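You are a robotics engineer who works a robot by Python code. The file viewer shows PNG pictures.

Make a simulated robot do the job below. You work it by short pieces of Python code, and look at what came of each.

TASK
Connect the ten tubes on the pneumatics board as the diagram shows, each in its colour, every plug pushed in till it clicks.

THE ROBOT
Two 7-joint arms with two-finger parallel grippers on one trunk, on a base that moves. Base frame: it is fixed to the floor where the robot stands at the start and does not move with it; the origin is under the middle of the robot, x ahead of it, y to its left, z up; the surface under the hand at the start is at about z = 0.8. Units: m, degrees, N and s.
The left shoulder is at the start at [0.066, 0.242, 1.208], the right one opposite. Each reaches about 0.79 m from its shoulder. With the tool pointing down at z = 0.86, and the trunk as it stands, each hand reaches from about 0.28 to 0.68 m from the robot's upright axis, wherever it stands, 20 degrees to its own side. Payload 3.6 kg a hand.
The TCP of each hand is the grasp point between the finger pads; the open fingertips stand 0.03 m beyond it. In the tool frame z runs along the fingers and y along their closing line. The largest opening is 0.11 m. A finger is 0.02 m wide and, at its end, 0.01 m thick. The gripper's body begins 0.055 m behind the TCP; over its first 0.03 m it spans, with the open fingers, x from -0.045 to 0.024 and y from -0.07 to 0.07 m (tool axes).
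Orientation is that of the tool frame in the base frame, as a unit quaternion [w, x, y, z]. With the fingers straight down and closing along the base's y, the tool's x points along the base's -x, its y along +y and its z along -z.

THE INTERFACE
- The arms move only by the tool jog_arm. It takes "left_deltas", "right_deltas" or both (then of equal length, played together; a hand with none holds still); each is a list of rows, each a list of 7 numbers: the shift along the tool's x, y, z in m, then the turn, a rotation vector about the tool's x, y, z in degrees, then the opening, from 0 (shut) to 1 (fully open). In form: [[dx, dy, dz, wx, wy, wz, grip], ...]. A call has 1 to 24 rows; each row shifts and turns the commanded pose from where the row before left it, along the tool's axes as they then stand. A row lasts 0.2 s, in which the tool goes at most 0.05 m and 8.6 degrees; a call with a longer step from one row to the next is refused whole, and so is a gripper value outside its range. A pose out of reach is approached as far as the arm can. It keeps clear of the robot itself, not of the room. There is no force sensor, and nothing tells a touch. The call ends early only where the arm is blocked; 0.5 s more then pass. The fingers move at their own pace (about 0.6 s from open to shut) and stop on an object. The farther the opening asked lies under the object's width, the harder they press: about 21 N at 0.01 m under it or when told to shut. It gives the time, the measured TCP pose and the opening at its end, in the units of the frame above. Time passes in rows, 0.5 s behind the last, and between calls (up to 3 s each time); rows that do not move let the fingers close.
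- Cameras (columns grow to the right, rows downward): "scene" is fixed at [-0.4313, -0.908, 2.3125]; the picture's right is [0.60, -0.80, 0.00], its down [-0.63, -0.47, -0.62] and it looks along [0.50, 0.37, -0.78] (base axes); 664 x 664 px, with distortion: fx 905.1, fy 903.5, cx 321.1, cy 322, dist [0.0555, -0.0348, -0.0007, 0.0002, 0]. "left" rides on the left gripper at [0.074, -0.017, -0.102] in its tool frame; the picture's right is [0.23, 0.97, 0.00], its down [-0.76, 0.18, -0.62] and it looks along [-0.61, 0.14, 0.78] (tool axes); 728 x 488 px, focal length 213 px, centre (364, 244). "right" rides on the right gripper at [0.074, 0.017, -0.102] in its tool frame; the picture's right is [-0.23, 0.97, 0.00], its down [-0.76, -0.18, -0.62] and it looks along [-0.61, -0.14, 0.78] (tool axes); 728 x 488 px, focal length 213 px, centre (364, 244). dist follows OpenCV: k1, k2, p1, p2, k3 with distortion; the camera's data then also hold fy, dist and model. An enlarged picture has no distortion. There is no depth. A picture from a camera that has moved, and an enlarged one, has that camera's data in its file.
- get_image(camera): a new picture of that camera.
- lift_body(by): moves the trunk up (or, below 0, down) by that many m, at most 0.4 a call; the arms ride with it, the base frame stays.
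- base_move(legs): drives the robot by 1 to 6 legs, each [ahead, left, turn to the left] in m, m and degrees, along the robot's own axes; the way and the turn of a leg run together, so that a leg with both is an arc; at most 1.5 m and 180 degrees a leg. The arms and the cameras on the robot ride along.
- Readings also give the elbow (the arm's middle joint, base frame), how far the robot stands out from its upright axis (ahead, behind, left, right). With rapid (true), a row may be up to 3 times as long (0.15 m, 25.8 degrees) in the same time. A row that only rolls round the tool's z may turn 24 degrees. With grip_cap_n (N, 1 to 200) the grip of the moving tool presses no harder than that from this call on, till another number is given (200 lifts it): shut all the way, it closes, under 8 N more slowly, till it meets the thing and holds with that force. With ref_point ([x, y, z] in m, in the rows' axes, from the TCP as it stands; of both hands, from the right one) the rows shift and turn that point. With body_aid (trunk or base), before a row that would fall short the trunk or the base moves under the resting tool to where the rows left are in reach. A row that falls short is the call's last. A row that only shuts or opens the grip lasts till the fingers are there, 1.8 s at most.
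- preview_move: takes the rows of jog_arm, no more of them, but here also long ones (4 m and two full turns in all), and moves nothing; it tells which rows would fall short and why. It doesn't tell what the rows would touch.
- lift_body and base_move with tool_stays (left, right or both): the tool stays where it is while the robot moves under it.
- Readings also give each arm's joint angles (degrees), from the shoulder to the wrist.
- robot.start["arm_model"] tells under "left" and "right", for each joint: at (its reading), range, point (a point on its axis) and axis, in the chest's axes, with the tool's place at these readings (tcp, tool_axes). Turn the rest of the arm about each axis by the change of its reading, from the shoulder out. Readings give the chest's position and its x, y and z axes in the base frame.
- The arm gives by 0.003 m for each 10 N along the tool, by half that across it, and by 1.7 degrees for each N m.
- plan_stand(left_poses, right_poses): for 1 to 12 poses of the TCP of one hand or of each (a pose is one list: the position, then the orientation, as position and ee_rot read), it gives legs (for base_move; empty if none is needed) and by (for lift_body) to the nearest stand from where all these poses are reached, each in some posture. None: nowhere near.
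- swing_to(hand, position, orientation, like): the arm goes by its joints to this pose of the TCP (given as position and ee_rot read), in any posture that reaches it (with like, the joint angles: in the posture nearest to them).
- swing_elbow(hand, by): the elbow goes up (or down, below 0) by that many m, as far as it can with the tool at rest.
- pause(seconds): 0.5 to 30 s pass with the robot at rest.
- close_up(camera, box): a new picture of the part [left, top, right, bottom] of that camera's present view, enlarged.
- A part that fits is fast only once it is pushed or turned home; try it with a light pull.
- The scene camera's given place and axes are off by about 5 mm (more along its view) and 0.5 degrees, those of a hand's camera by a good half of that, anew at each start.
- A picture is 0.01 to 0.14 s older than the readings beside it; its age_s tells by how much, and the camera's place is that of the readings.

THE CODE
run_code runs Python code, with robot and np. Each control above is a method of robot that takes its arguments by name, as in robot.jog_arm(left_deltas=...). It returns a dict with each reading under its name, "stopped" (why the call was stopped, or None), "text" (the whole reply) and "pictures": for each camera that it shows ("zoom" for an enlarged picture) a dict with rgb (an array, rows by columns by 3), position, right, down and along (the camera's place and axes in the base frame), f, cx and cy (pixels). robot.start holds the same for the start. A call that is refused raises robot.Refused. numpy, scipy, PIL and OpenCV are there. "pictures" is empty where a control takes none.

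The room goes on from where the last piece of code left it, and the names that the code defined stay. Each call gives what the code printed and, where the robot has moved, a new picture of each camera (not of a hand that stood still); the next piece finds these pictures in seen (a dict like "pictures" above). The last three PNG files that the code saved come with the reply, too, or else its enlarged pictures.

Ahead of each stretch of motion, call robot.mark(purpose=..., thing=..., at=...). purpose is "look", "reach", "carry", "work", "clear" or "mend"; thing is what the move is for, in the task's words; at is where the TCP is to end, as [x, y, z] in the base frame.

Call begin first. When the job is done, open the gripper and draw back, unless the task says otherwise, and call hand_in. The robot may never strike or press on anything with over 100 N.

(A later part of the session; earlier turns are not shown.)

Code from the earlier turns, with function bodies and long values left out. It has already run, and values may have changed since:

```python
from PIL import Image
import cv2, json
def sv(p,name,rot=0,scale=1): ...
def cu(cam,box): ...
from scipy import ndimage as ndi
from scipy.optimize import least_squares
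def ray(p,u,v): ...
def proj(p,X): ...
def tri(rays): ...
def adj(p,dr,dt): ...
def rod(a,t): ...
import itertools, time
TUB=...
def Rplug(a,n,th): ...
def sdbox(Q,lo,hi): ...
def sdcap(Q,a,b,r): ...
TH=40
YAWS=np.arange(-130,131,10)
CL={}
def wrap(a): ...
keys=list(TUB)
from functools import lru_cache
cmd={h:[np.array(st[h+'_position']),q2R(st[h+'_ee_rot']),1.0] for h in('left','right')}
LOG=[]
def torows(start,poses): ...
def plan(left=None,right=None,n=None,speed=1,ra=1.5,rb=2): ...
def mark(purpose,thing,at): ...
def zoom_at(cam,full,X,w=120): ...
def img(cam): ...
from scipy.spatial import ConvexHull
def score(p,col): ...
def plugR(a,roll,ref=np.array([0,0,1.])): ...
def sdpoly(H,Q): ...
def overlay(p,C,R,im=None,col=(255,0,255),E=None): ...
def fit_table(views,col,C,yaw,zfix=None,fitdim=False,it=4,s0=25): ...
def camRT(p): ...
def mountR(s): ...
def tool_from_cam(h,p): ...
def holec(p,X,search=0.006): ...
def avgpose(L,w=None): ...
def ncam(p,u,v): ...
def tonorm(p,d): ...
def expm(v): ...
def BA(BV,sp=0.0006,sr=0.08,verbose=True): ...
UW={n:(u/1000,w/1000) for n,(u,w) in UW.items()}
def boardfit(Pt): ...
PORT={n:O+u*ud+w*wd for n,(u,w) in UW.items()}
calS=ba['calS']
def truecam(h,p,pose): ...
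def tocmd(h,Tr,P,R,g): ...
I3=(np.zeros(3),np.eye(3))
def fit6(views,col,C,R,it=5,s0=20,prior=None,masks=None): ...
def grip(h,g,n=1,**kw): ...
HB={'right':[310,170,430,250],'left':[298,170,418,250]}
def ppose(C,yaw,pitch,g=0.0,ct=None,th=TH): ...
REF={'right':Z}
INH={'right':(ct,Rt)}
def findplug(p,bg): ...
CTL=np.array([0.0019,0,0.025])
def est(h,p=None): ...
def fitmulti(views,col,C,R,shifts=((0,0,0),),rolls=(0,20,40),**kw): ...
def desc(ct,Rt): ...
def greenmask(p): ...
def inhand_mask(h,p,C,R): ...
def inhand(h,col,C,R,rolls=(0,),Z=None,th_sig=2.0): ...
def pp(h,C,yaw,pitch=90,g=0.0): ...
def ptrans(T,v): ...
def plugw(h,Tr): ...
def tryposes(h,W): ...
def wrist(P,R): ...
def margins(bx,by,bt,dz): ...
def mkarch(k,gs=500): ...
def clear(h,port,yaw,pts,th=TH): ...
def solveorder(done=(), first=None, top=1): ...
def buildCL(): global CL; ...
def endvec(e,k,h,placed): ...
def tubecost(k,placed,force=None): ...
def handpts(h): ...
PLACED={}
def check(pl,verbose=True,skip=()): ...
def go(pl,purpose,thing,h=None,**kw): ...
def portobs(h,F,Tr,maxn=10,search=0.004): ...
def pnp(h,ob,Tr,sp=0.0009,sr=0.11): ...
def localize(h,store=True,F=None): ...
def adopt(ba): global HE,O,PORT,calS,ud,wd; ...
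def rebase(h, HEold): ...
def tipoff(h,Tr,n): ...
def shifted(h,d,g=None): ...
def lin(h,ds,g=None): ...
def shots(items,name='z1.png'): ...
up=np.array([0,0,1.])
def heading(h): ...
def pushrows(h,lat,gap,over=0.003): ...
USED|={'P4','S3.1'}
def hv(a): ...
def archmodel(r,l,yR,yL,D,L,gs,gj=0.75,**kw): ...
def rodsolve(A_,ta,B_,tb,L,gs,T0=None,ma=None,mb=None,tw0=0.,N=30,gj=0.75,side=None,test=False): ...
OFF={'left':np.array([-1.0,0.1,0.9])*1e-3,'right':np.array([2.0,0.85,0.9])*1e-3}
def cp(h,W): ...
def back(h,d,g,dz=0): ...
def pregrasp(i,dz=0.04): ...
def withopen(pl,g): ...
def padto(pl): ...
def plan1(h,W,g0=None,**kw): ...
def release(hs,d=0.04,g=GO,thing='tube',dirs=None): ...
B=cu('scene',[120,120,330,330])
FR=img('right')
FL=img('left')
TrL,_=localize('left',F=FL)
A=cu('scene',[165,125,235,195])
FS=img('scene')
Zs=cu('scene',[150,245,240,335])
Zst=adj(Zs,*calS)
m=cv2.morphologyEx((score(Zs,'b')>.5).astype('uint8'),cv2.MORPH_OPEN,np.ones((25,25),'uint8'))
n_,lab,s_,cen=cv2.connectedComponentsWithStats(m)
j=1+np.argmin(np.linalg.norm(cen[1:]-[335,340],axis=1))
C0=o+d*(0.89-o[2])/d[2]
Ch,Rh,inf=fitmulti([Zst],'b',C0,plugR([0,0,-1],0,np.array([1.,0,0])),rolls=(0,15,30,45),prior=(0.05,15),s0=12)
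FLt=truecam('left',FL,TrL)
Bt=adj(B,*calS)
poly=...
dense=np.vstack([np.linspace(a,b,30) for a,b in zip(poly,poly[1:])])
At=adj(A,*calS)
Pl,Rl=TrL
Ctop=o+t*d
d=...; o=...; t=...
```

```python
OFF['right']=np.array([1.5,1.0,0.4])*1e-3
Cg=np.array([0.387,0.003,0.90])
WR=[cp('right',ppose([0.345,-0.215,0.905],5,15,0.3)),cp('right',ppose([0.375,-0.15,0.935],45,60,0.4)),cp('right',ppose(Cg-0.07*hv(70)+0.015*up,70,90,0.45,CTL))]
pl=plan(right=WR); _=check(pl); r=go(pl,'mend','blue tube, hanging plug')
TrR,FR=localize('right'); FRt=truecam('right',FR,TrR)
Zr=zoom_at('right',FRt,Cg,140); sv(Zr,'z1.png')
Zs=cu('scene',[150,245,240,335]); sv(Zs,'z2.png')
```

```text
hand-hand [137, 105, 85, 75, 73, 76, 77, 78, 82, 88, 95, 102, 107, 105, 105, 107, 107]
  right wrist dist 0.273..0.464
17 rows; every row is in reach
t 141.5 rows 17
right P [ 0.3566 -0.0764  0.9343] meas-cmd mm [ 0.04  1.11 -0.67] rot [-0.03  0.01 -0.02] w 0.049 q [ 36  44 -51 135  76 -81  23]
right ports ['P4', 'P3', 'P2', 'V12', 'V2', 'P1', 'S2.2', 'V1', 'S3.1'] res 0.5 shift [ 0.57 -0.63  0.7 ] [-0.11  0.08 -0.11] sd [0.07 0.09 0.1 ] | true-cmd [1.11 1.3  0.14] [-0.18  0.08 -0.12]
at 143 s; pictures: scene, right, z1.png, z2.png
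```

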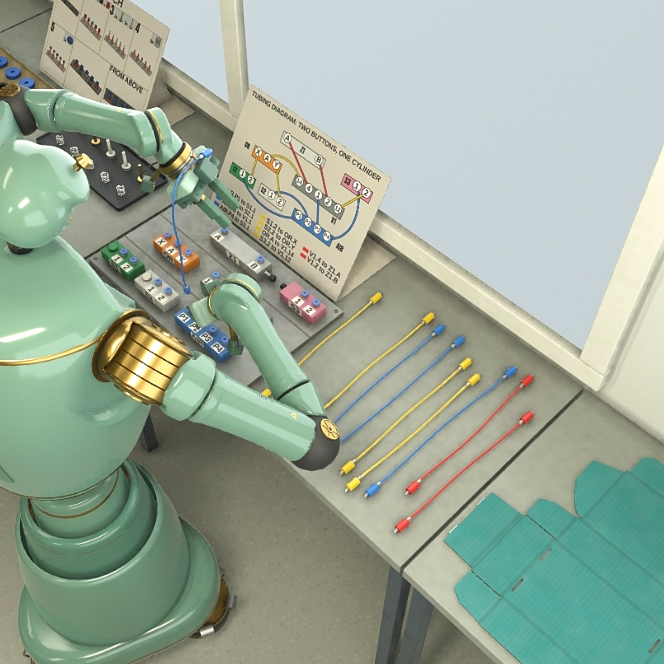

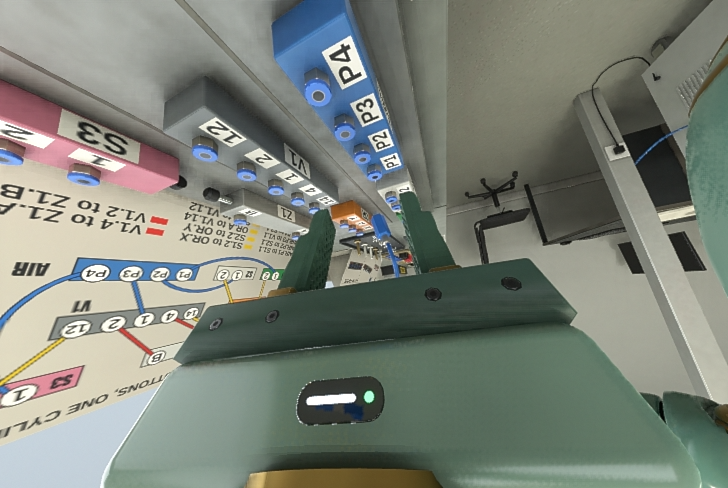

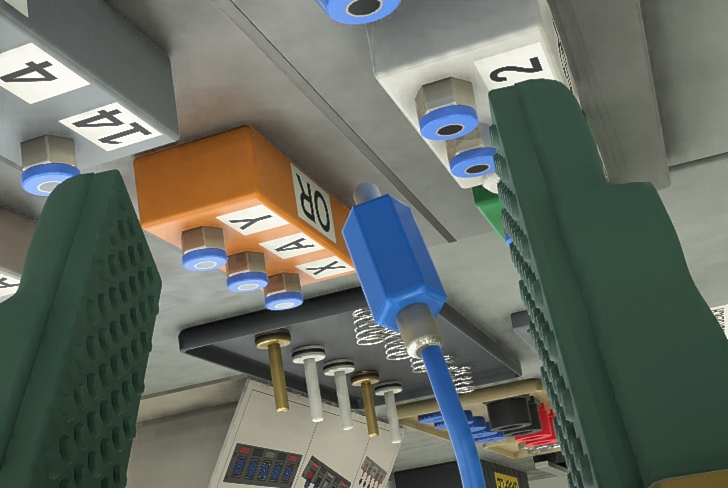

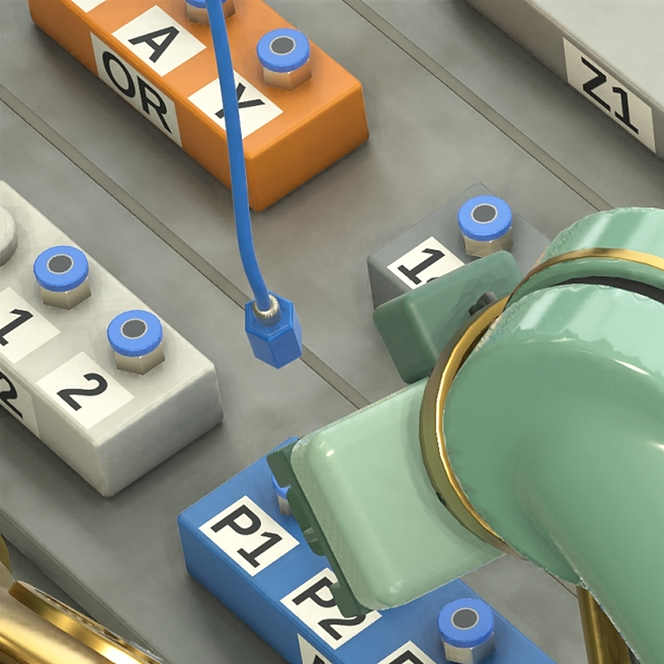

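```python
def blobc(p,col,uv,k=21):
    m=cv2.morphologyEx((score(p,col)>.5).astype('uint8'),cv2.MORPH_OPEN,cv2.getStructuringElement(cv2.MORPH_ELLIPSE,(k,k))); n_,lab,s_,cen=cv2.connectedComponentsWithStats(m)
    return cen[1+np.argmin(np.linalg.norm(cen[1:]-uv,axis=1))]
print(np.array([blobc(zoom_at('right',FRt,Cg,140),'b',[392,265]) for i in range(8)]).T)
```

```text
[[391.2416 391.261  391.1809 391.2511 391.2531 391.2654 391.2587 391.2546]
 [258.9849 258.997  258.9339 258.9911 259.0067 259.0008 259.008  259.0099]]
at 143 s; pictures: 329_zoom.png, 330_zoom.png, 331_zoom.png
```

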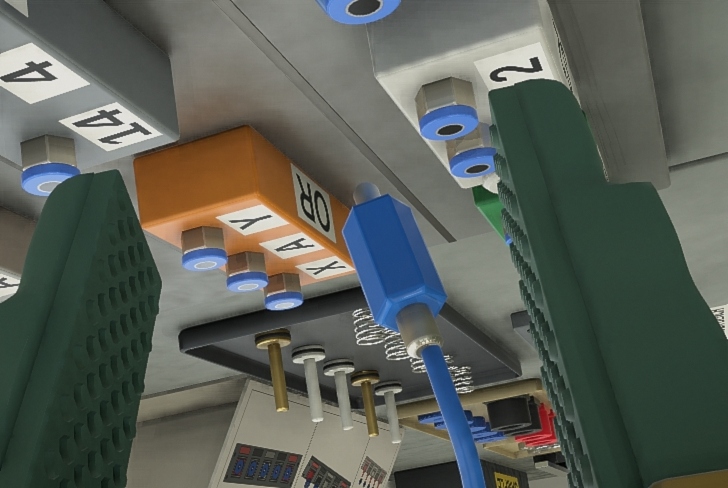

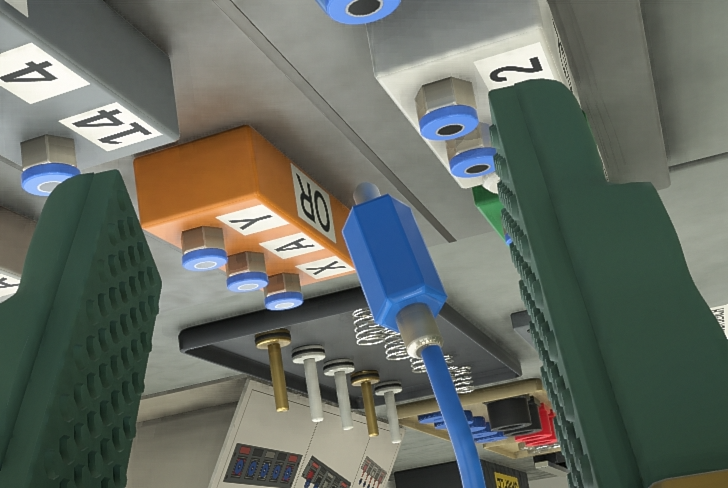

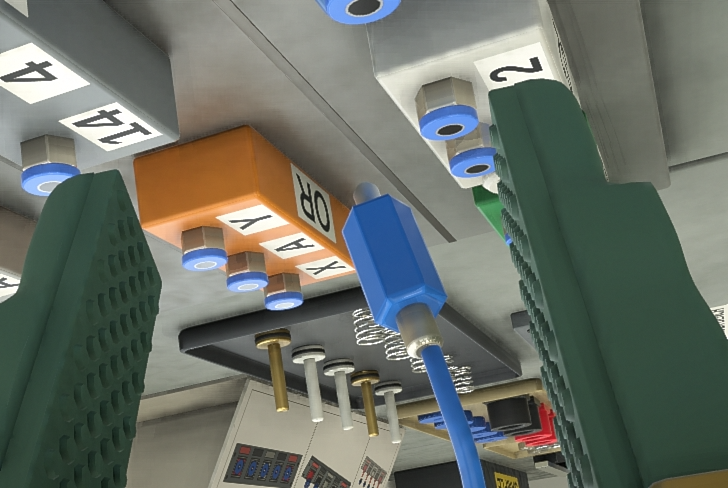

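```python
Zr=zoom_at('right',FRt,Cg,120); Zs=cu('scene',[150,245,240,335]); Zrt=truecam('right',Zr,TrR); Zst=adj(Zs,*calS)
C0,e=tri([ray(Zrt,*blobc(Zr,'b',[397,262])),ray(Zst,*blobc(Zs,'b',[274,330]))]); print(C0,e)
Ch,Rh,inf=fitmulti([Zrt,Zst],'b',C0,plugR([0.29,0.21,-0.93],0,np.array([1.,0,0])),rolls=(0,15,30,45),prior=(0.005,15),s0=12); print(Ch,Rh[:,2],inf['med'],inf['inl'],inf['sd'])
im1=overlay(Zrt,Ch,Rh); im2=overlay(Zst,Ch,Rh); Image.fromarray(np.hstack([im1,im2[90:578]])).save('z1.png')
def flatgrasp(C,R,want,ct,g,th=TH):
    """tool pose with the pads on two flats, heading nearest to want"""
    a=R[:,2]; best=None
    for k in range(6):
        n=R@np.array([np.cos(np.radians(60*k)),np.sin(np.radians(60*k)),0])   # a corner points to the hand
        Rt=Rplug(a,n,th); yh=np.cross(Rt[:,1],up); hd=np.degrees(np.arctan2(yh[1],yh[0]))
        if best is None or abs(wrap(hd-want))<best[0]: best=(abs(wrap(hd-want)),hd,Rt)
    return (C-best[2]@ct,best[2],g),best[1]
for w in(20,70,110):
    G,hd=flatgrasp(Ch,Rh,w,CTL,0.45); print(hd,G[1][:,2],G[1][:,1],'cam z',(G[0]+G[1]@[.082,.019,-.112])[2])
```

```text
[0.3824 0.0067 0.9035] [np.float64(0.0005722468105800934), np.float64(0.0005722468105800957)]
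[0.384  0.0095 0.9036] [ 0.2843  0.2318 -0.9303] 0.42239035692827187 0.8020304568527918 [0.0001 0.0002 0.0001 0.0054 0.0103 0.0192]
38.567254704348436 [ 0.686   0.5496 -0.4769] [-0.6234  0.7819  0.0042] cam z 0.898583199993882
96.67451705139231 [ 0.1049  0.7988 -0.5924] [-0.9425 -0.1103 -0.3155] cam z 0.9193621258473307
96.67451705139231 [ 0.1049  0.7988 -0.5924] [-0.9425 -0.1103 -0.3155] cam z 0.9193621258473307
at 143 s; pictures: z1.png
```

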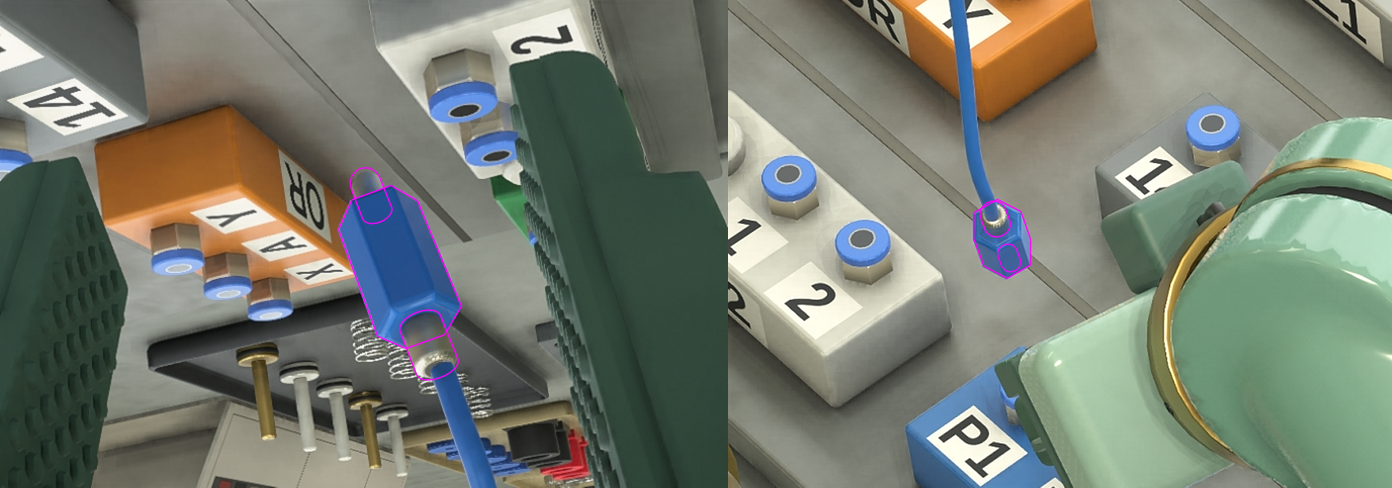

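```python
G,hd=flatgrasp(Ch,Rh,40,CTL,0.36)
G0=(G[0]-0.035*G[1][:,2],G[1],0.4)
pl=plan(right=[tocmd('right',TrR,*G0),tocmd('right',TrR,*G)],speed=0.8,rb=3); _=check(pl); r=go(pl,'mend','blue tube, hanging plug')
def look_open(h,col,ct,Rt,prior=(0.006,5),rolls=(0,)):
    Z=cu(h,[HB[h][0]-10,HB[h][1]-8,HB[h][2]+10,HB[h][3]+6]); Zh=truecam(h,Z,I3)
    uv=blobc(Z,col,proj(Zh,ct),41); o,d=ray(Zh,*uv); c0=o+d*np.linalg.norm(ct-o)
    c,R,inf=fitmulti([Zh],col,c0,Rt,rolls=rolls,prior=prior,s0=14); print(h,desc(c,R),'med %.2f inl %.2f n %d'%(inf['med'],inf['inl'],inf['n']),'sd',(inf['sd'][:3]*1e3).round(2),np.degrees(inf['sd'][3:]).round(1))
    return c,R,overlay(Zh,c,R)
ct,Rt,im=look_open('right','b',CTL,G[1].T@Rh); Image.fromarray(im).save('z1.png')
```

```text
hand-hand [110, 117, 123, 128, 133, 137, 140, 135, 132, 131]
  right wrist dist 0.248..0.295
10 rows; every row is in reach
t 145.3 rows 10
right P [ 0.3664 -0.0045  0.9162] meas-cmd mm [ 0.08  0.42 -1.06] rot [0.07 0.08 0.47] w 0.0399 q [  8  22 -50 133  14 -66  40]
right c [-2.03 -2.04 33.6 ] theta 43.4 side 0.7 roll 34.1 med 0.08 inl 0.87 n 171 sd [0.21 0.06 0.41] [1.1 0.4 0.6]
at 146 s; pictures: scene, right, z1.png
```

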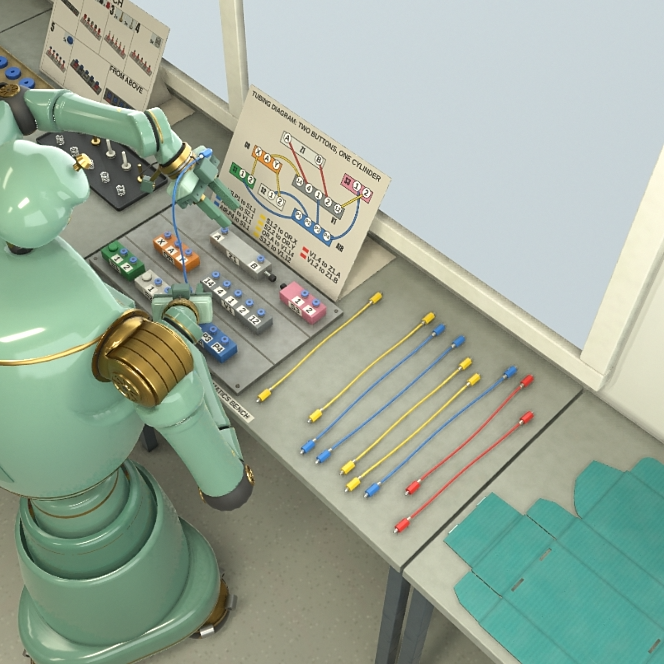

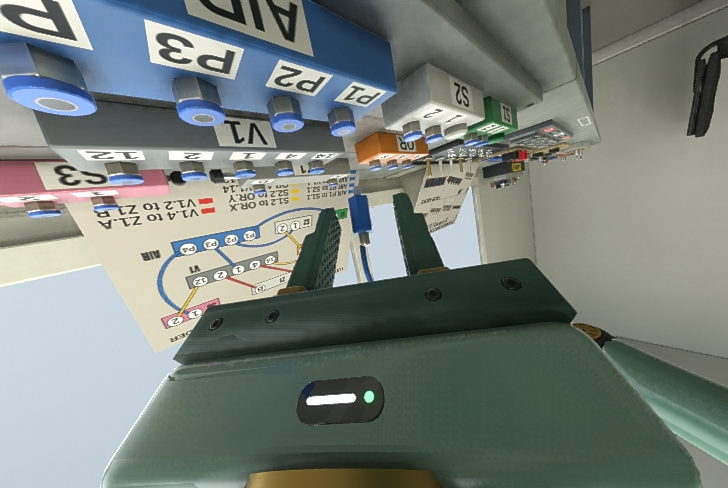

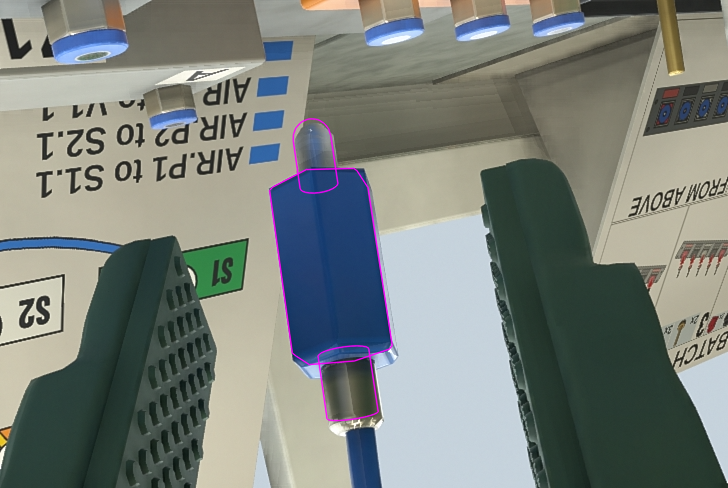

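```python
Zopen=cu('right',[HB['right'][0],HB['right'][1],HB['right'][2],HB['right'][3]+4])
mark('mend','blue tube, hanging plug',cmd['right'][0])
r=grip('right',0.0)
Zc=cu('right',HB['right']); 
def revolve(prof,n=20):
    t=np.linspace(0,2*np.pi,n,endpoint=False); return np.vstack([np.c_[r*np.cos(t),r*np.sin(t),np.full(n,z)] for z,r in prof])
def parts(d):
    L=d['L']; t=np.radians(np.arange(6)*60)
    body=np.vstack([np.c_[r*np.cos(t),r*np.sin(t),np.full(6,z)] for z,r in((L/2,d['rc']-d['cb']),(L/2-d['cb'],d['rc']),(-L/2+d['ctp'],d['rc']),(-L/2,d['rc']-d['ctp']))])
    pin=revolve([(L/2,d['rp']),(L/2+d['lp']-0.0018,d['rp']),(L/2+d['lp']-0.0003,d['rp']-0.0011),(L/2+d['lp'],0.001)])
    fer=revolve([(-L/2,d['rf']),(-L/2-d['lf']+0.0008,d['rf']),(-L/2-d['lf'],d['rf']-0.0009)])
    return body,pin,fer
GD=dict(L=0.025,rc=0.0075,cb=0.0003,ctp=0.0008,rp=0.00275,lp=0.010,rf=0.0036,lf=0.009)
def contour(p,C,R,d=None,step=3):
    Hs=[]
    for X in parts(d or GD):
        U=proj(p,X@R.T+C); Hs.append(U[ConvexHull(U).vertices])
    out=[]
    for k,H in enumerate(Hs):
        E=np.roll(H,-1,0)-H; l=np.linalg.norm(E,axis=1); s=np.r_[0,np.cumsum(l)]; t=np.arange(step/2,s[-1],step); i=np.searchsorted(s,t)-1
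        Q=H[i]+E[i]*((t-s[i])/l[i])[:,None]; N=np.c_[E[i,1],-E[i,0]]/l[i,None]; ok=np.ones(len(Q),bool)
        for j in range(3):
            if j!=k and (j==0 or k==0): ok&=sdpoly(Hs[j],Q)>1.5
        out.append((Q[ok],N[ok],np.full(ok.sum(),k)))
    return [np.concatenate(x) for x in zip(*out)],Hs
def overlay2(p,C,R,d=None,E=None):
    im=np.ascontiguousarray(p['rgb']).copy(); (Q,N,K),_=contour(p,C,R,d)
    for q in Q: cv2.circle(im,tuple(np.round(q*16).astype(int).tolist()),10,(255,0,255),-1,cv2.LINE_AA,4)
    return im
def gradimg(p):
    lab=cv2.cvtColor(np.asarray(p['rgb']).astype('uint8'),cv2.COLOR_RGB2LAB).astype(float)*[0.6,1.5,1.5]
    return ndi.gaussian_filter(lab,(0.9,0.9,0))
def fitedge(views,C,R,prior=(0.004,0.004,0.004,3,3,5),searches=(12,7,4,3,3),masks=None,fitdims=(),d0=None,Rp=np.eye(3)):
    """fit to the strongest colour edges near the contour of pin, body and ferrule"""
    d0=dict(d0 or GD); G=[gradimg(p) for p in views]; x=np.zeros(6+len(fitdims)); sg=np.r_[prior[:3],np.radians(prior[3:]),[0.001]*len(fitdims)]
    def un(x):
        d=dict(d0); [d.__setitem__(k,d0[k]+x[6+i]) for i,k in enumerate(fitdims)]; return C+Rp@x[:3],R@expm(x[3:6]),d
    for sr in searches:
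        c,r_,d=un(x); obs=[]
        for vi,(p,g) in enumerate(zip(views,G)):
            (Q,N,K),_=contour(p,c,r_,d); H,W=g.shape[:2]; ok=(Q[:,0]>sr+2)&(Q[:,0]<W-sr-3)&(Q[:,1]>sr+2)&(Q[:,1]<H-sr-3)
            if masks and masks[vi] is not None: ok&=masks[vi](Q,N)
            Q,N,K=Q[ok],N[ok],K[ok]; t=np.arange(-sr-1,sr+1.1,.5); S=Q[:,None]+t[None,:,None]*N[:,None]
            V=np.stack([ndi.map_coordinates(g[...,ch],[S[...,1],S[...,0]],order=1) for ch in range(3)],-1); D=np.linalg.norm(V[:,4:]-V[:,:-4],axis=-1); tt=t[2:-2]
            Dw=D*np.exp(-0.5*(tt/(0.9*sr))**2); i=Dw.argmax(1); j=np.arange(len(i)); good=(D[j,i]>4)&(i>0)&(i<len(tt)-1); i=np.clip(i,1,len(tt)-2)
            a,b,c_=D[j,i-1],D[j,i],D[j,i+1]; off=tt[i]+0.5*np.clip((a-c_)/(2*np.minimum(a-2*b+c_,-1e-6)),-1,1)
            obs.append(((Q+off[:,None]*N)[good],K[good],np.clip(b[good]/15,.3,1),len(Q)))
        def f(x):
            c,r_,d=un(x); out=[]; P3=parts(d)
            for p,(E,K,w,_) in zip(views,obs):
                for k in range(3):
                    if (K==k).any():
                        U=proj(p,P3[k]@r_.T+c); out.append(sdpoly(U[ConvexHull(U).vertices],E[K==k])*w[K==k])
            return np.concatenate(out+[x/sg])
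        s=least_squares(f,x,loss='cauchy',f_scale=max(0.6,sr/5),x_scale=np.r_[[1e-3]*3,[.02]*3,[1e-3]*len(fitdims)],max_nfev=25); x=s.x
    rs=np.abs(s.fun[:-len(x)]); c,r_,d=un(x)
    return c,r_,dict(inl=(rs<0.7).sum()/sum(o[3] for o in obs),n=len(rs),med=np.median(rs),d=d,sd=np.sqrt(np.diag(np.linalg.inv(s.jac.T@s.jac+1e-9*np.eye(len(x))))))
Zh=truecam('right',Zopen,I3); o=Zh['position']
for k in(0.93,0.96,1.0):
    c,R,inf=fitedge([Zh],o+(ct-o)*k,Rt); print(k,desc(c,R),inf['inl'],inf['med'],(inf['sd'][:3]*1e3).round(2))
c,R,inf=fitedge([Zh],o+(ct-o)*0.96,Rt)
Image.fromarray(np.hstack([overlay2(Zh,c,R),Zc['rgb']])).save('z1.png')
```

```text
t 147.9 rows 1
right P [ 0.3662 -0.0041  0.9179] meas-cmd mm [-0.12  0.82  0.64] rot [-0.01  0.12 -0.1 ] w 0.0123 q [  8  22 -50 133  14 -67  40]
0.93 c [ 1.34 -1.12 27.63] theta 55.4 side 1.7 roll 34.2 0.0695364238410596 0.4454401826544634 [0.23 0.1  0.42]
0.96 c [-0.19 -1.92 30.21] theta 49.7 side -0.5 roll 35.6 0.06206896551724138 0.7994612519499658 [0.35 0.16 0.68]
1.0 c [-0.6  -2.15 31.37] theta 45.5 side -1.0 roll 25.7 0.05693950177935943 1.0283770946228628 [0.29 0.14 0.54]
at 148 s; pictures: scene, right, z1.png
```

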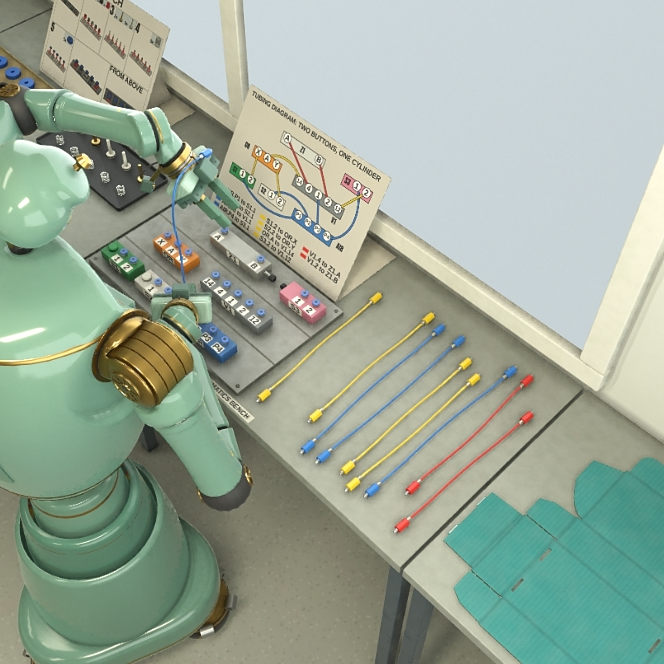

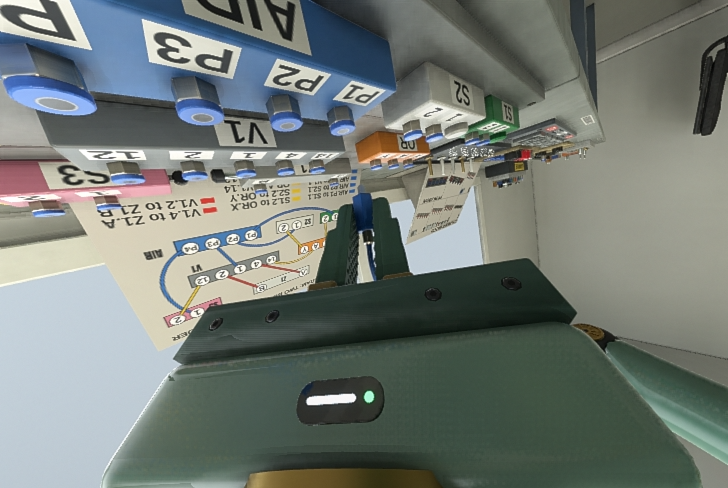

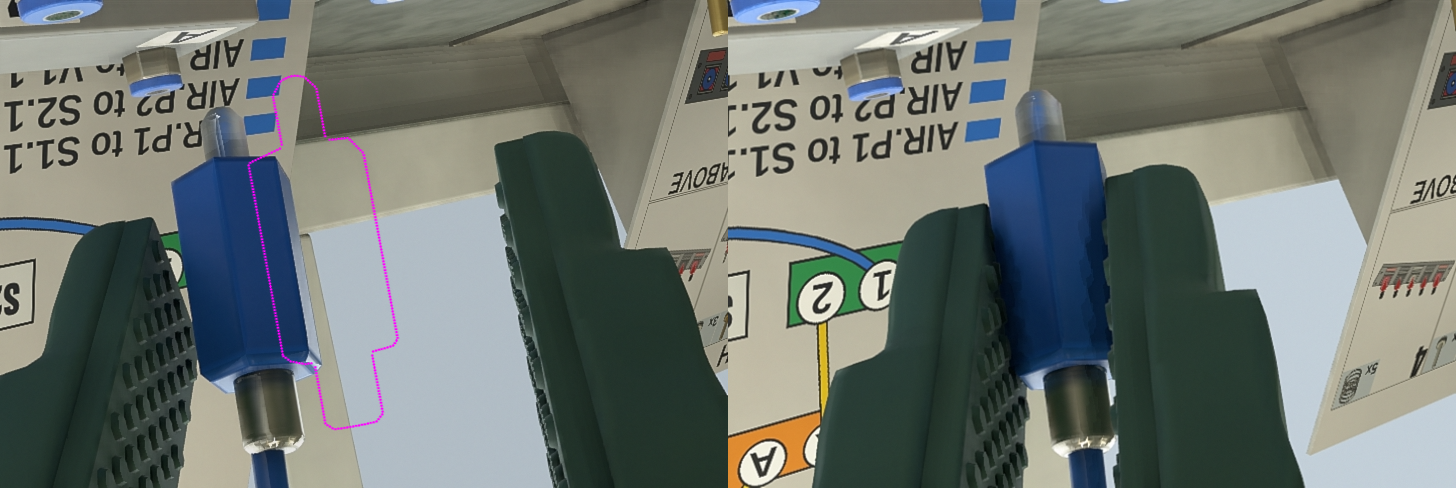

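```python
def fingermask(h,p,T=I3,w=0.013):
    """drop contour points that a finger hides; p is in the frame in which T is the tool pose"""
    import itertools
    s=1 if h=='right' else -1
    near=np.array(list(itertools.product((-.0105,.0105),(s*(w/2-0.0006),s*(w/2+.012)),(-.05,.0305))))
    U=proj(p,near@T[1].T+T[0]); Hn=U[ConvexHull(U).vertices]
    far=np.array(list(itertools.product((-.0105,.0105),(-s*(w/2-0.0003),-s*(w/2+.012)),(-.05,.0305))))
    U=proj(p,far@T[1].T+T[0]); Hf=U[ConvexHull(U).vertices]
    return lambda Q,N:(sdpoly(Hn,Q)>4)&(sdpoly(Hf,Q)>2)
def holdfit(h,c0,th=TH,roll=30,Z=None,dsig=0.004,thsig=2.5,depths=(-0.004,0,0.004),col='b',w=0.013):
    Z=Z or cu(h,HB[h]); Zh=truecam(h,Z,I3); t=np.radians(th); a=np.array([np.sin(t),0,np.cos(t)]); y=np.array([0,1.,0]); n=np.cross(y,a)
    R0=np.array([y,n,np.cross(y,n)]).T
    if R0[:,2]@a<0: R0=np.array([y,-n,a]).T
    R0=R0@rod([0,0,1],np.radians(roll)); best=None; m=fingermask(h,Zh,I3,w)
    Rp=np.array([n,y,a]).T
    for dn in depths:
        for da in(-0.0015,0.0015):
            c,R,inf=fitedge([Zh],np.array(c0)+n*dn+a*da,R0,prior=(dsig,0.0004,0.004,thsig/2,thsig/2,3),masks=[m],searches=(20,12,7,4,3),Rp=Rp)
            if best is None or inf['inl']>best[2]['inl']: best=(c,R,inf)
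    c,R,inf=best; print(h,desc(c,R),'inl %.2f med %.2f n %d'%(inf['inl'],inf['med'],inf['n']),'sd',(inf['sd'][:3]*1e3).round(2),np.degrees(inf['sd'][3:6]).round(1))
    return c,R,overlay2(Zh,c,R)
t0=time.time()
c,R,im=holdfit('right',[0.002,0,0.026],Z=Zc); print(time.time()-t0)
c2,R2,im2=holdfit('right',[-0.005,0,0.0275],roll=0,Z=REF['right'],w=0.0145)
c3,R3,im3=holdfit('left',[0.0025,0,0.025],Z=REF['left'])
Image.fromarray(np.hstack([im[:,150:550],im2[:,150:550],im3[:,200:600]])).resize((1800,732),Image.LANCZOS).save('z1.png')
```

```text
right c [ 2.1  -0.26 26.34] theta 35.3 side 0.1 roll 28.5 inl 0.65 med 0.38 n 118 sd [0.43 0.06 0.17] [0.5 0.2 1.1]
6.992129802703857
right c [-4.1   0.25 25.81] theta 31.9 side -0.9 roll 1.8 inl 0.61 med 0.23 n 90 sd [0.59 0.09 0.21] [0.8 0.2 1.3]
left c [ 1.84  0.3  27.31] theta 37.5 side 0.5 roll 26.9 inl 0.73 med 0.29 n 119 sd [0.41 0.07 0.16] [0.4 0.4 1.6]
at 148 s; pictures: z1.png
```

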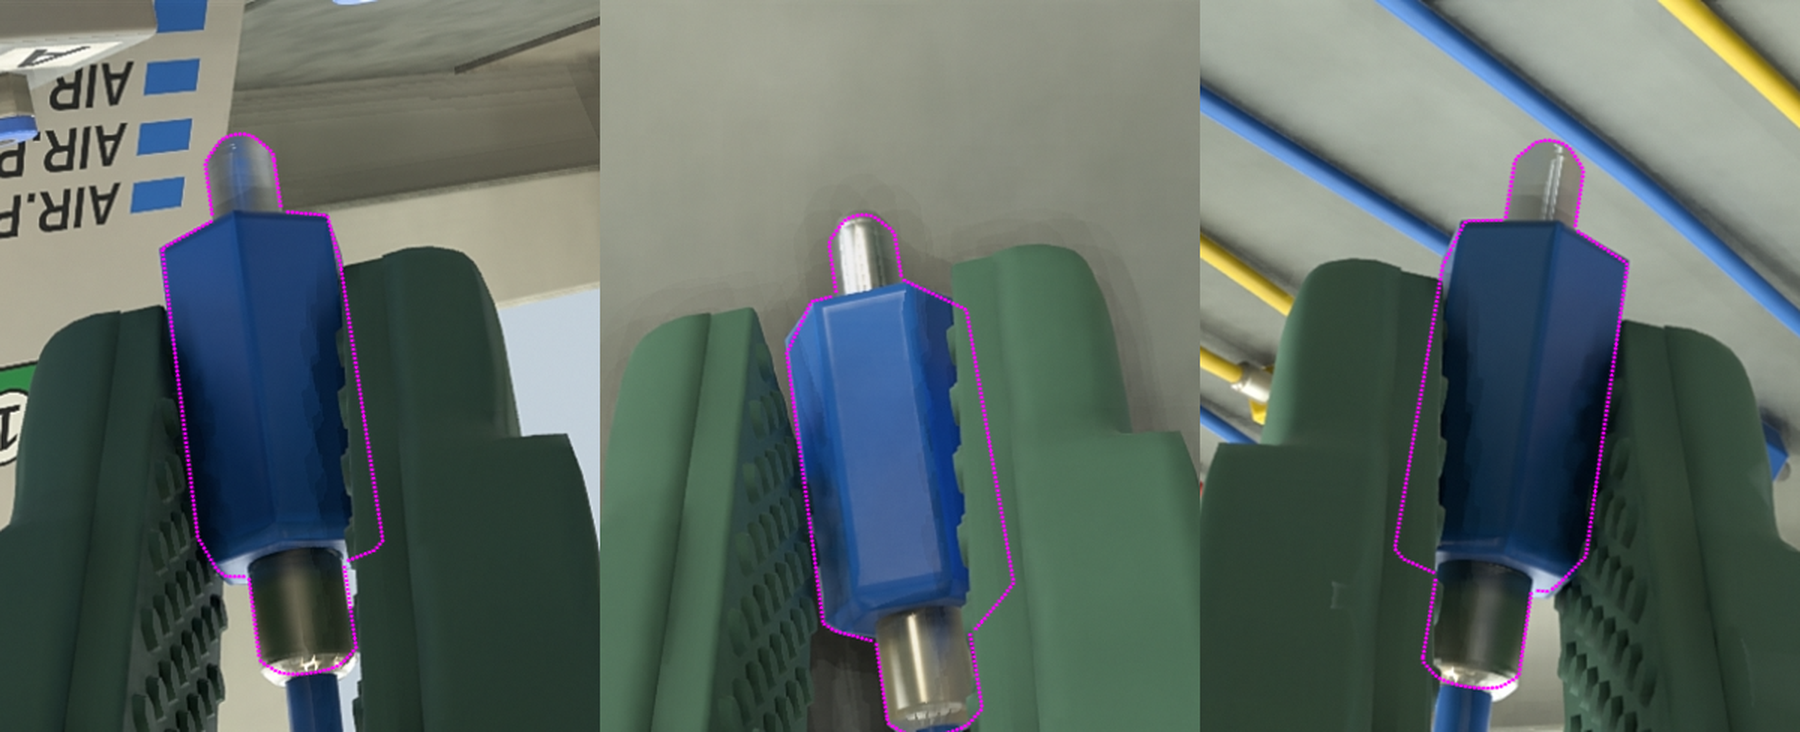

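```python
def inhR(th,roll):
    t=np.radians(th); a=np.array([np.sin(t),0,np.cos(t)]); y=np.array([0,1.,0]); return np.array([y,np.cross(a,y),a]).T@rod([0,0,1],np.radians(roll))
INH['right']=(np.array([0.002,0,0.026]),inhR(40,30))
WR=[pp('right',[0.388,-0.005,0.945],50,102),pp('right',[0.385,-0.085,1.07],72),pp('right',[0.40,-0.085,1.27],68),pp('right',[0.462,-0.015,1.38],50)]
pl=plan(right=WR,speed=0.8,ra=2,rb=3); _=check(pl); r=go(pl,'mend','blue tube')
sv(cu('scene',[100,60,300,260]),'z1.png')
```

```text
hand-hand [126, 111, 90, 72, 64, 64, 62, 54, 50, 42, 48, 68, 88, 95, 91, 83, 83, 83, 82]
  right wrist dist 0.262..0.473
19 rows; every row is in reach
t 152.2 rows 19
right P [ 0.4497 -0.0262  1.4004] meas-cmd mm [-1.04  1.43 -0.4 ] rot [0.04 0.11 0.28] w 0.0122 q [ 122   20  -54   88  137 -119   67]
at 152 s; pictures: scene, right, z1.png
```

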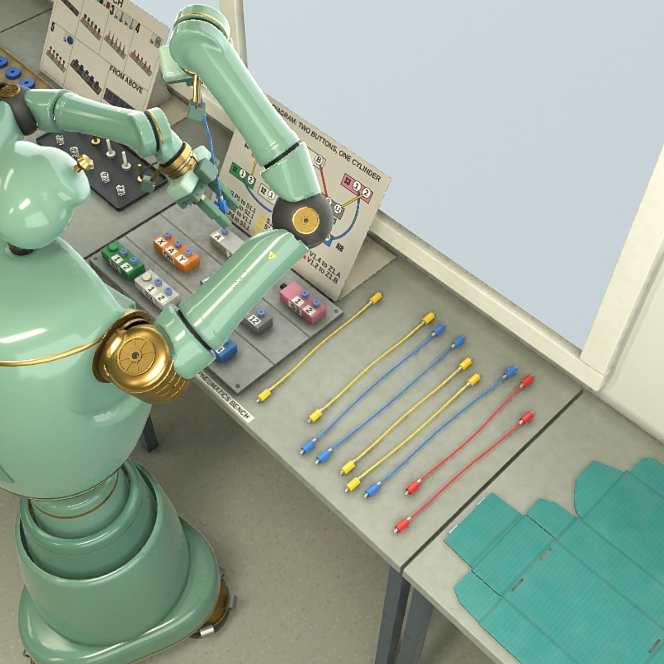

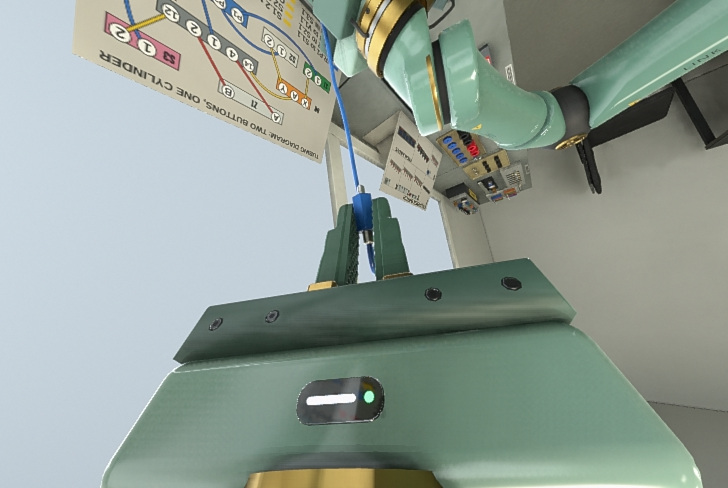

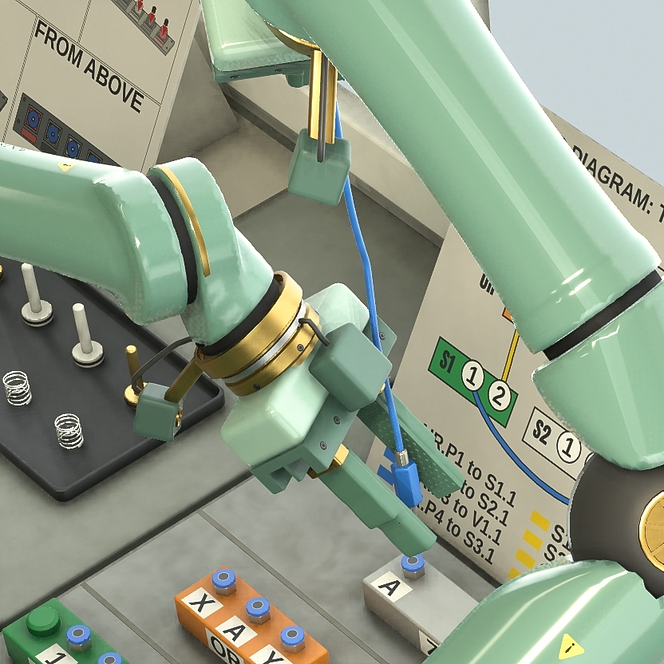

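```python
FL=img('left'); sv(FL,'z1.png'); A=cu('scene',[170,125,270,225]); sv(A,'z2.png'); Zl=cu('left',[290,130,450,270]); sv(Zl,'z3.png')
```

```text
at 152 s; pictures: z1.png, z2.png, z3.png
```

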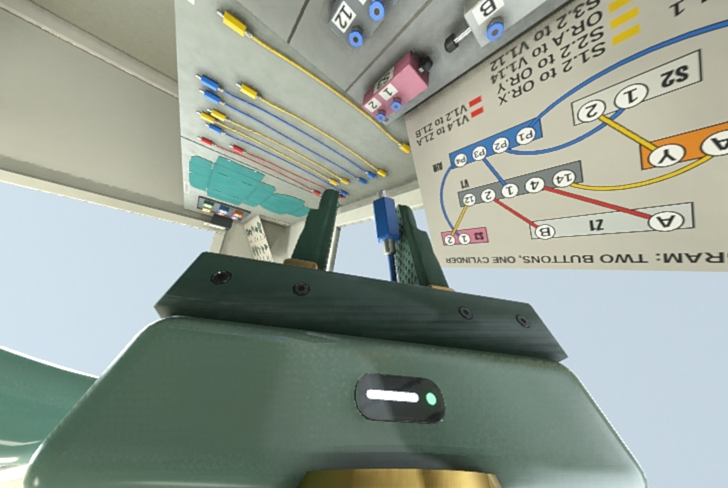

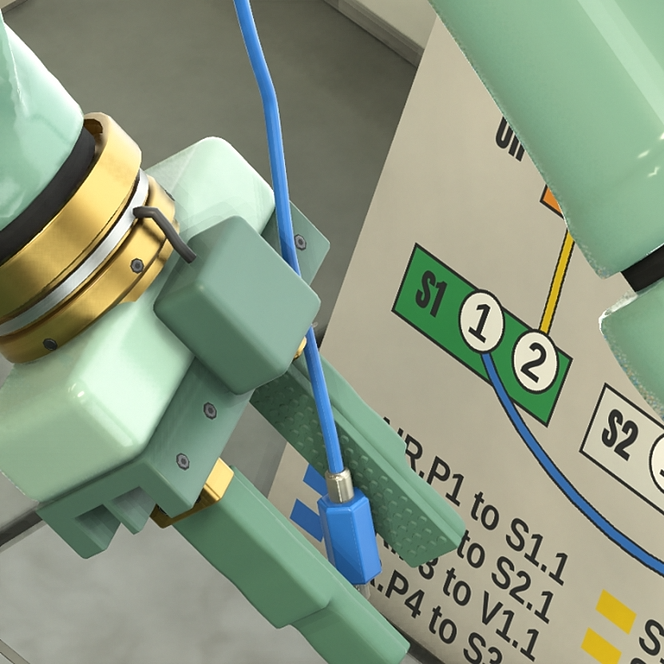

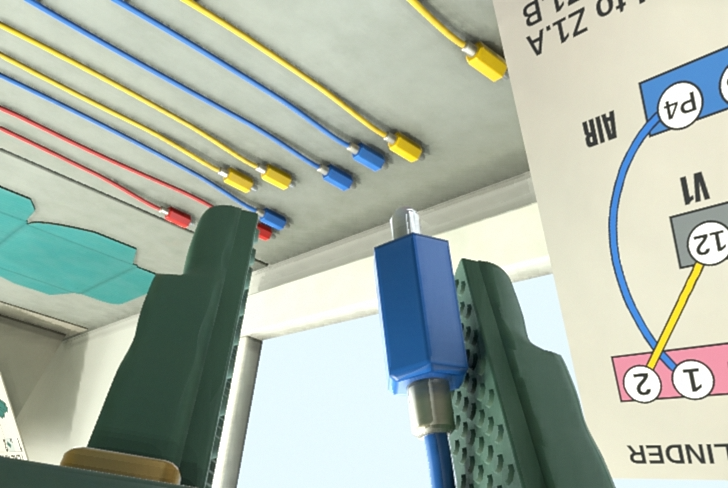

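```python
rng={'right':(-30,120),'left':(-120,20)}
def sdhand(Q,h,w=0.026):
    s=1 if h=='right' else -1
    return np.min([sdbox(Q,[-.01,-w/2-.01,0],[.01,w/2+.01,.03]),sdbox(Q,[-.011,-w/2-.017,-.055],[.011,w/2+.017,0]),sdbox(Q,[-.024,-.058,-.11],[.024,.058,-.055]),sdbox(Q,[-.045,-.025,-.1],[0,.025,-.06]),
      sdcap(Q,[0,0,-.13],[0,0,-.15],.04),sdcap(Q,[0,0,-.2],[0,0,-.22],.06),sdcap(Q,[.082,s*.019,-.112],[.082,s*.019,-.112],.02),sdcap(Q,[.08,s*.019,-.115],[.04,s*.008,-.13],.009)],axis=0)
ARCH={k:mkarch(k) for k in TUB}; buildCL()
def endvec(e,k,h,placed):
    c=np.full(len(YAWS),0.05); pen=np.zeros(len(YAWS))
    for j in placed:
        c=np.minimum(c,CL[e,h,j]); pen+=(np.maximum(0,0.018-CL[e,h,j])/0.01)**2
    oth=[x for x in TUB[k] if x!=e][0]; d=PORT[oth]-PORT[e]; dev=np.abs(wrap(YAWS-np.degrees(np.arctan2(d[1],d[0]))))
    pen+=(np.maximum(0,dev-55)/28)**2
    pen+=0.12*((YAWS-(50 if h=='right' else -50))/55)**2
    lo,hi=rng[h]
    if h=='right' and e[0]=='Z': hi=100
    if h=='left' and e[0]=='Z' or h=='left' and e[:2]=='S3': lo=-100
    pen[(YAWS<lo)|(YAWS>hi)]=1e3
    return pen,c,dev
def tubecost(k,placed,force=None):
    a,b=TUB[k]; best=None
    for l,r in ((a,b),(b,a)):
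        pL_,cL,dL=endvec(l,k,'left',placed); pR_,cR,dR=endvec(r,k,'right',placed)
        d=PORT[l]-PORT[r]; pa=np.degrees(np.arctan2(d[1],d[0])); pa=(pa+90)%360-90
        for D in ((90,150,210) if force is None else (120,150)):
            tw=YAWS[:,None]+YAWS[None,:]-2*pa+D
            c=pL_[:,None]+pR_[None,:]+(np.maximum(0,np.abs(tw)-50)/100)**2+max(0,(UW[l][0]-UW[r][0])-0.02)*15+{90:0,120:0,150:.05,210:.4}[D]
            c=c+(np.maximum(0,50-(YAWS[None,:]-YAWS[:,None]))/30)**2
            if force and r in('P4','P3'): c=c+1e3*(YAWS[None,:]<60)
            i,j=np.unravel_index(c.argmin(),c.shape)
            if best is None or c[i,j]<best[0]: best=(c[i,j],l,YAWS[i],cL[i],dL[i],r,YAWS[j],cR[j],dR[j],D,tw[i,j])
    return best
def solveorder(done=(),first=None,top=1):
    @lru_cache(None)
    def dp(mask):
        if mask==1023: return 0,()
        placed=[keys[i] for i in range(10) if mask>>i&1]; best=None
        for i in range(10):
            if not mask>>i&1:
                if mask==m0 and first and keys[i]!=first: continue
                t=tubecost(keys[i],placed,force=(True if mask==0 else None)); c,s=dp(mask|1<<i)
                if best is None or c+t[0]<best[0]: best=(c+t[0],((keys[i],t),)+s)
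        return best
    m0=sum(1<<keys.index(k) for k in done)
    c,s=dp(m0); print('total %.2f'%c)
    for k,t in s: print('  %s %.2f  L %s %d cl %.3f dev %d   R %s %d cl %.3f dev %d  D %d twist %d'%(k,*t))
for f in('B4','B3','B2','B1'): solveorder(first=f)
```

```text
total 13.17
  B4 0.32  L P4 0 cl 0.050 dev 16   R S3.1 110 cl 0.050 dev 53  D 150 twist -67
  Y4 0.42  L V12 -70 cl 0.015 dev 29   R S3.2 120 cl 0.019 dev 19  D 150 twist -78
  R2 2.62  L ZB -100 cl 0.050 dev 52   R V2 -30 cl 0.005 dev 57  D 150 twist -35
  B3 0.87  L V1 -110 cl 0.021 dev 58   R P3 -10 cl 0.010 dev 21  D 90 twist -52
  Y2 0.14  L Y -100 cl 0.050 dev 60   R S2.2 50 cl 0.021 dev 30  D 90 twist 0
  Y3 1.78  L ORA -70 cl 0.017 dev 29   R V14 10 cl 0.007 dev 70  D 150 twist -70
  R1 1.94  L ZA -80 cl 0.020 dev 58   R V4 -10 cl 0.010 dev 51  D 150 twist -23
  B2 2.35  L S2.1 -80 cl 0.017 dev 19   R P2 0 cl 0.007 dev 80  D 150 twist -90
  Y1 0.38  L X -120 cl 0.019 dev 64   R S1.2 10 cl 0.023 dev 14  D 90 twist -10
  B1 2.33  L S1.1 -80 cl 0.017 dev 19   R P1 0 cl 0.007 dev 80  D 150 twist -90
total 18.57
  B3 0.16  L V1 -110 cl 0.050 dev 58   R P3 60 cl 0.050 dev 48  D 120 twist 47
  Y2 0.14  L Y -100 cl 0.050 dev 60   R S2.2 50 cl 0.021 dev 30  D 90 twist 0
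  Y3 1.78  L ORA -70 cl 0.017 dev 29   R V14 10 cl 0.007 dev 70  D 150 twist -70
  R2 0.10  L ZB -100 cl 0.040 dev 52   R V2 50 cl 0.023 dev 22  D 90 twist -15
  Y4 1.45  L V12 20 cl 0.008 dev 60   R S3.2 80 cl 0.050 dev 59  D 150 twist -28
  B4 7.92  L P4 0 cl 0.010 dev 16   R S3.1 120 cl -0.008 dev 43  D 150 twist -57
  R1 1.94  L ZA -80 cl 0.020 dev 58   R V4 -10 cl 0.010 dev 51  D 150 twist -23
  B2 2.35  L S2.1 -80 cl 0.017 dev 19   R P2 0 cl 0.007 dev 80  D 150 twist -90
  Y1 0.38  L X -120 cl 0.019 dev 64   R S1.2 10 cl 0.023 dev 14  D 90 twist -10
  B1 2.33  L S1.1 -80 cl 0.017 dev 19   R P1 0 cl 0.007 dev 80  D 150 twist -90
total 25.67
  B2 0.00  L S2.1 -50 cl 0.050 dev 49   R P2 50 cl 0.050 dev 30  D 120 twist -40
  Y2 0.29  L Y -100 cl 0.050 dev 60   R S2.2 30 cl 0.014 dev 10  D 90 twist -19
  Y3 0.09  L ORA -70 cl 0.017 dev 29   R V14 80 cl 0.039 dev 0  D 90 twist -60
  R1 0.05  L ZA -80 cl 0.020 dev 58   R V4 60 cl 0.020 dev 18  D 90 twist -13
  B3 1.94  L P3 0 cl 0.010 dev 11   R V1 120 cl 0.020 dev 71  D 210 twist -52
  Y1 0.38  L X -120 cl 0.019 dev 64   R S1.2 10 cl 0.023 dev 14  D 90 twist -10
  B1 2.33  L S1.1 -80 cl 0.017 dev 19   R P1 0 cl 0.007 dev 80  D 150 twist -90
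  R2 11.21  L V2 20 cl -0.007 dev 7   R ZB 100 cl 0.050 dev 107  D 210 twist -85
  Y4 1.45  L V12 20 cl 0.008 dev 60   R S3.2 80 cl 0.050 dev 59  D 150 twist -28
  B4 7.92  L P4 0 cl 0.010 dev 16   R S3.1 120 cl -0.008 dev 43  D 150 twist -57
total 23.57
  B1 0.00  L S1.1 -50 cl 0.050 dev 49   R P1 50 cl 0.050 dev 30  D 120 twist -40
  Y2 0.22  L Y -100 cl 0.040 dev 60   R S2.2 10 cl 0.016 dev 9  D 90 twist -39
  Y3 0.12  L ORA -90 cl 0.021 dev 9   R V14 60 cl 0.021 dev 20  D 150 twist -40
  R1 0.05  L ZA -80 cl 0.020 dev 58   R V4 50 cl 0.023 dev 8  D 90 twist -23
  B3 1.23  L P3 20 cl 0.043 dev 8   R V1 120 cl 0.020 dev 71  D 150 twist -92
  Y1 0.47  L X -120 cl 0.019 dev 64   R S1.2 30 cl 0.014 dev 34  D 90 twist 9
  Y4 0.34  L V12 20 cl 0.019 dev 60   R S3.2 80 cl 0.050 dev 59  D 150 twist -28
  B4 2.37  L S3.1 -100 cl 0.019 dev 96   R P4 40 cl 0.020 dev 56  D 90 twist 62
  R2 13.91  L V2 -40 cl -0.004 dev 67   R ZB 100 cl 0.011 dev 107  D 210 twist -145
  B2 4.85  L S2.1 -30 cl 0.006 dev 69   R P2 0 cl 0.007 dev 80  D 150 twist -40
at 152 s; pictures: none, as the robot has not moved
```

```python
TrL,FL=localize('left'); Zlt=truecam('left',Zl,TrL); At=adj(A,*calS)
C0,e=tri([ray(Zlt,*blobc(Zl,'b',[418,310])),ray(At,*blobc(A,'b',[350,540]))]); print(C0,e,'in tool',TrL[1].T@(C0-TrL[0]),'plug point',TrL[0]+TrL[1]@CTL)
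def boxshape(n_move,T):
    """position fractions for a move smoothed by the pendulum period T (rows of 0.2 s)"""
    dt=0.01; k=np.ones(int(round(T/dt))); v=np.convolve(np.ones(int(round(max(n_move,1)*T/dt))),k); s=np.cumsum(v)/v.sum()
    t=np.arange(1,int(np.ceil(len(s)*dt/0.2))+1)*0.2; return np.interp(t,np.arange(1,len(s)+1)*dt,s)
def carry_hanging(S0_,y0,S1_,y1,T,off=0.035,nm=None):
    """right hand rows that take the point above the hanging plug from S0 to S1 without leaving a swing"""
    S0_=np.array(S0_);S1_=np.array(S1_)
    for m in([nm] if nm else(1,2,3,4)):
        fr=boxshape(m,T); P=[pp('right',S0_+(S1_-S0_)*f-off*hv(y0+(y1-y0)*f),y0+(y1-y0)*f) for f in fr]
        rw=np.array(torows(cmd['right'],P))
        if np.linalg.norm(rw[:,:3],axis=1).max()<0.049 and np.linalg.norm(rw[:,3:6],axis=1).max()<8.5: break
    return P
tgt=TrL[0]+TrL[1]@CTL
S0_=np.array([0.462,-0.015,1.38])+0.035*hv(50); S1_=np.r_[tgt[:2],1.38+(tgt[2]-C0[2])]
pl={'right':carry_hanging(S0_,50,S1_,80,1.15)}; print(S1_); _=check(pl); r=go(pl,'mend','blue tube')
sv(cu('left',[290,130,450,270]),'z1.png'); sv(cu('scene',[170,125,290,245]),'z2.png')
```

```text
left ports ['V2', 'V12', 'ZB', 'S3.2'] res 0.4 shift [ 0.1   0.54 -0.78] [-0.03 -0.    0.09] sd [0.37 0.31 0.28] | true-cmd [-0.62  2.25  1.39] [-0.03  0.01  0.15]
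[ 0.4737 -0.028   1.0896] [np.float64(5.79639745145409e-05), np.float64(5.796397451434372e-05)] in tool [0.0094 0.0099 0.0068] plug point [ 0.4704 -0.0478  1.0805]
[ 0.4704 -0.0478  1.3709]
 hand-hand [83, 86, 90, 96, 102, 110, 117, 123, 128, 131, 133, 133]
  right wrist dist 0.474..0.500
12 rows; every row is in reach
t 155.6 rows 12
right P [ 0.4593 -0.0973  1.3924] meas-cmd mm [-0.9   0.96  0.66] rot [ 0.26 -0.01  0.25] w 0.0122 q [ 114   26  -46   79  157 -130   37]
at 156 s; pictures: scene, right, z1.png, z2.png
```

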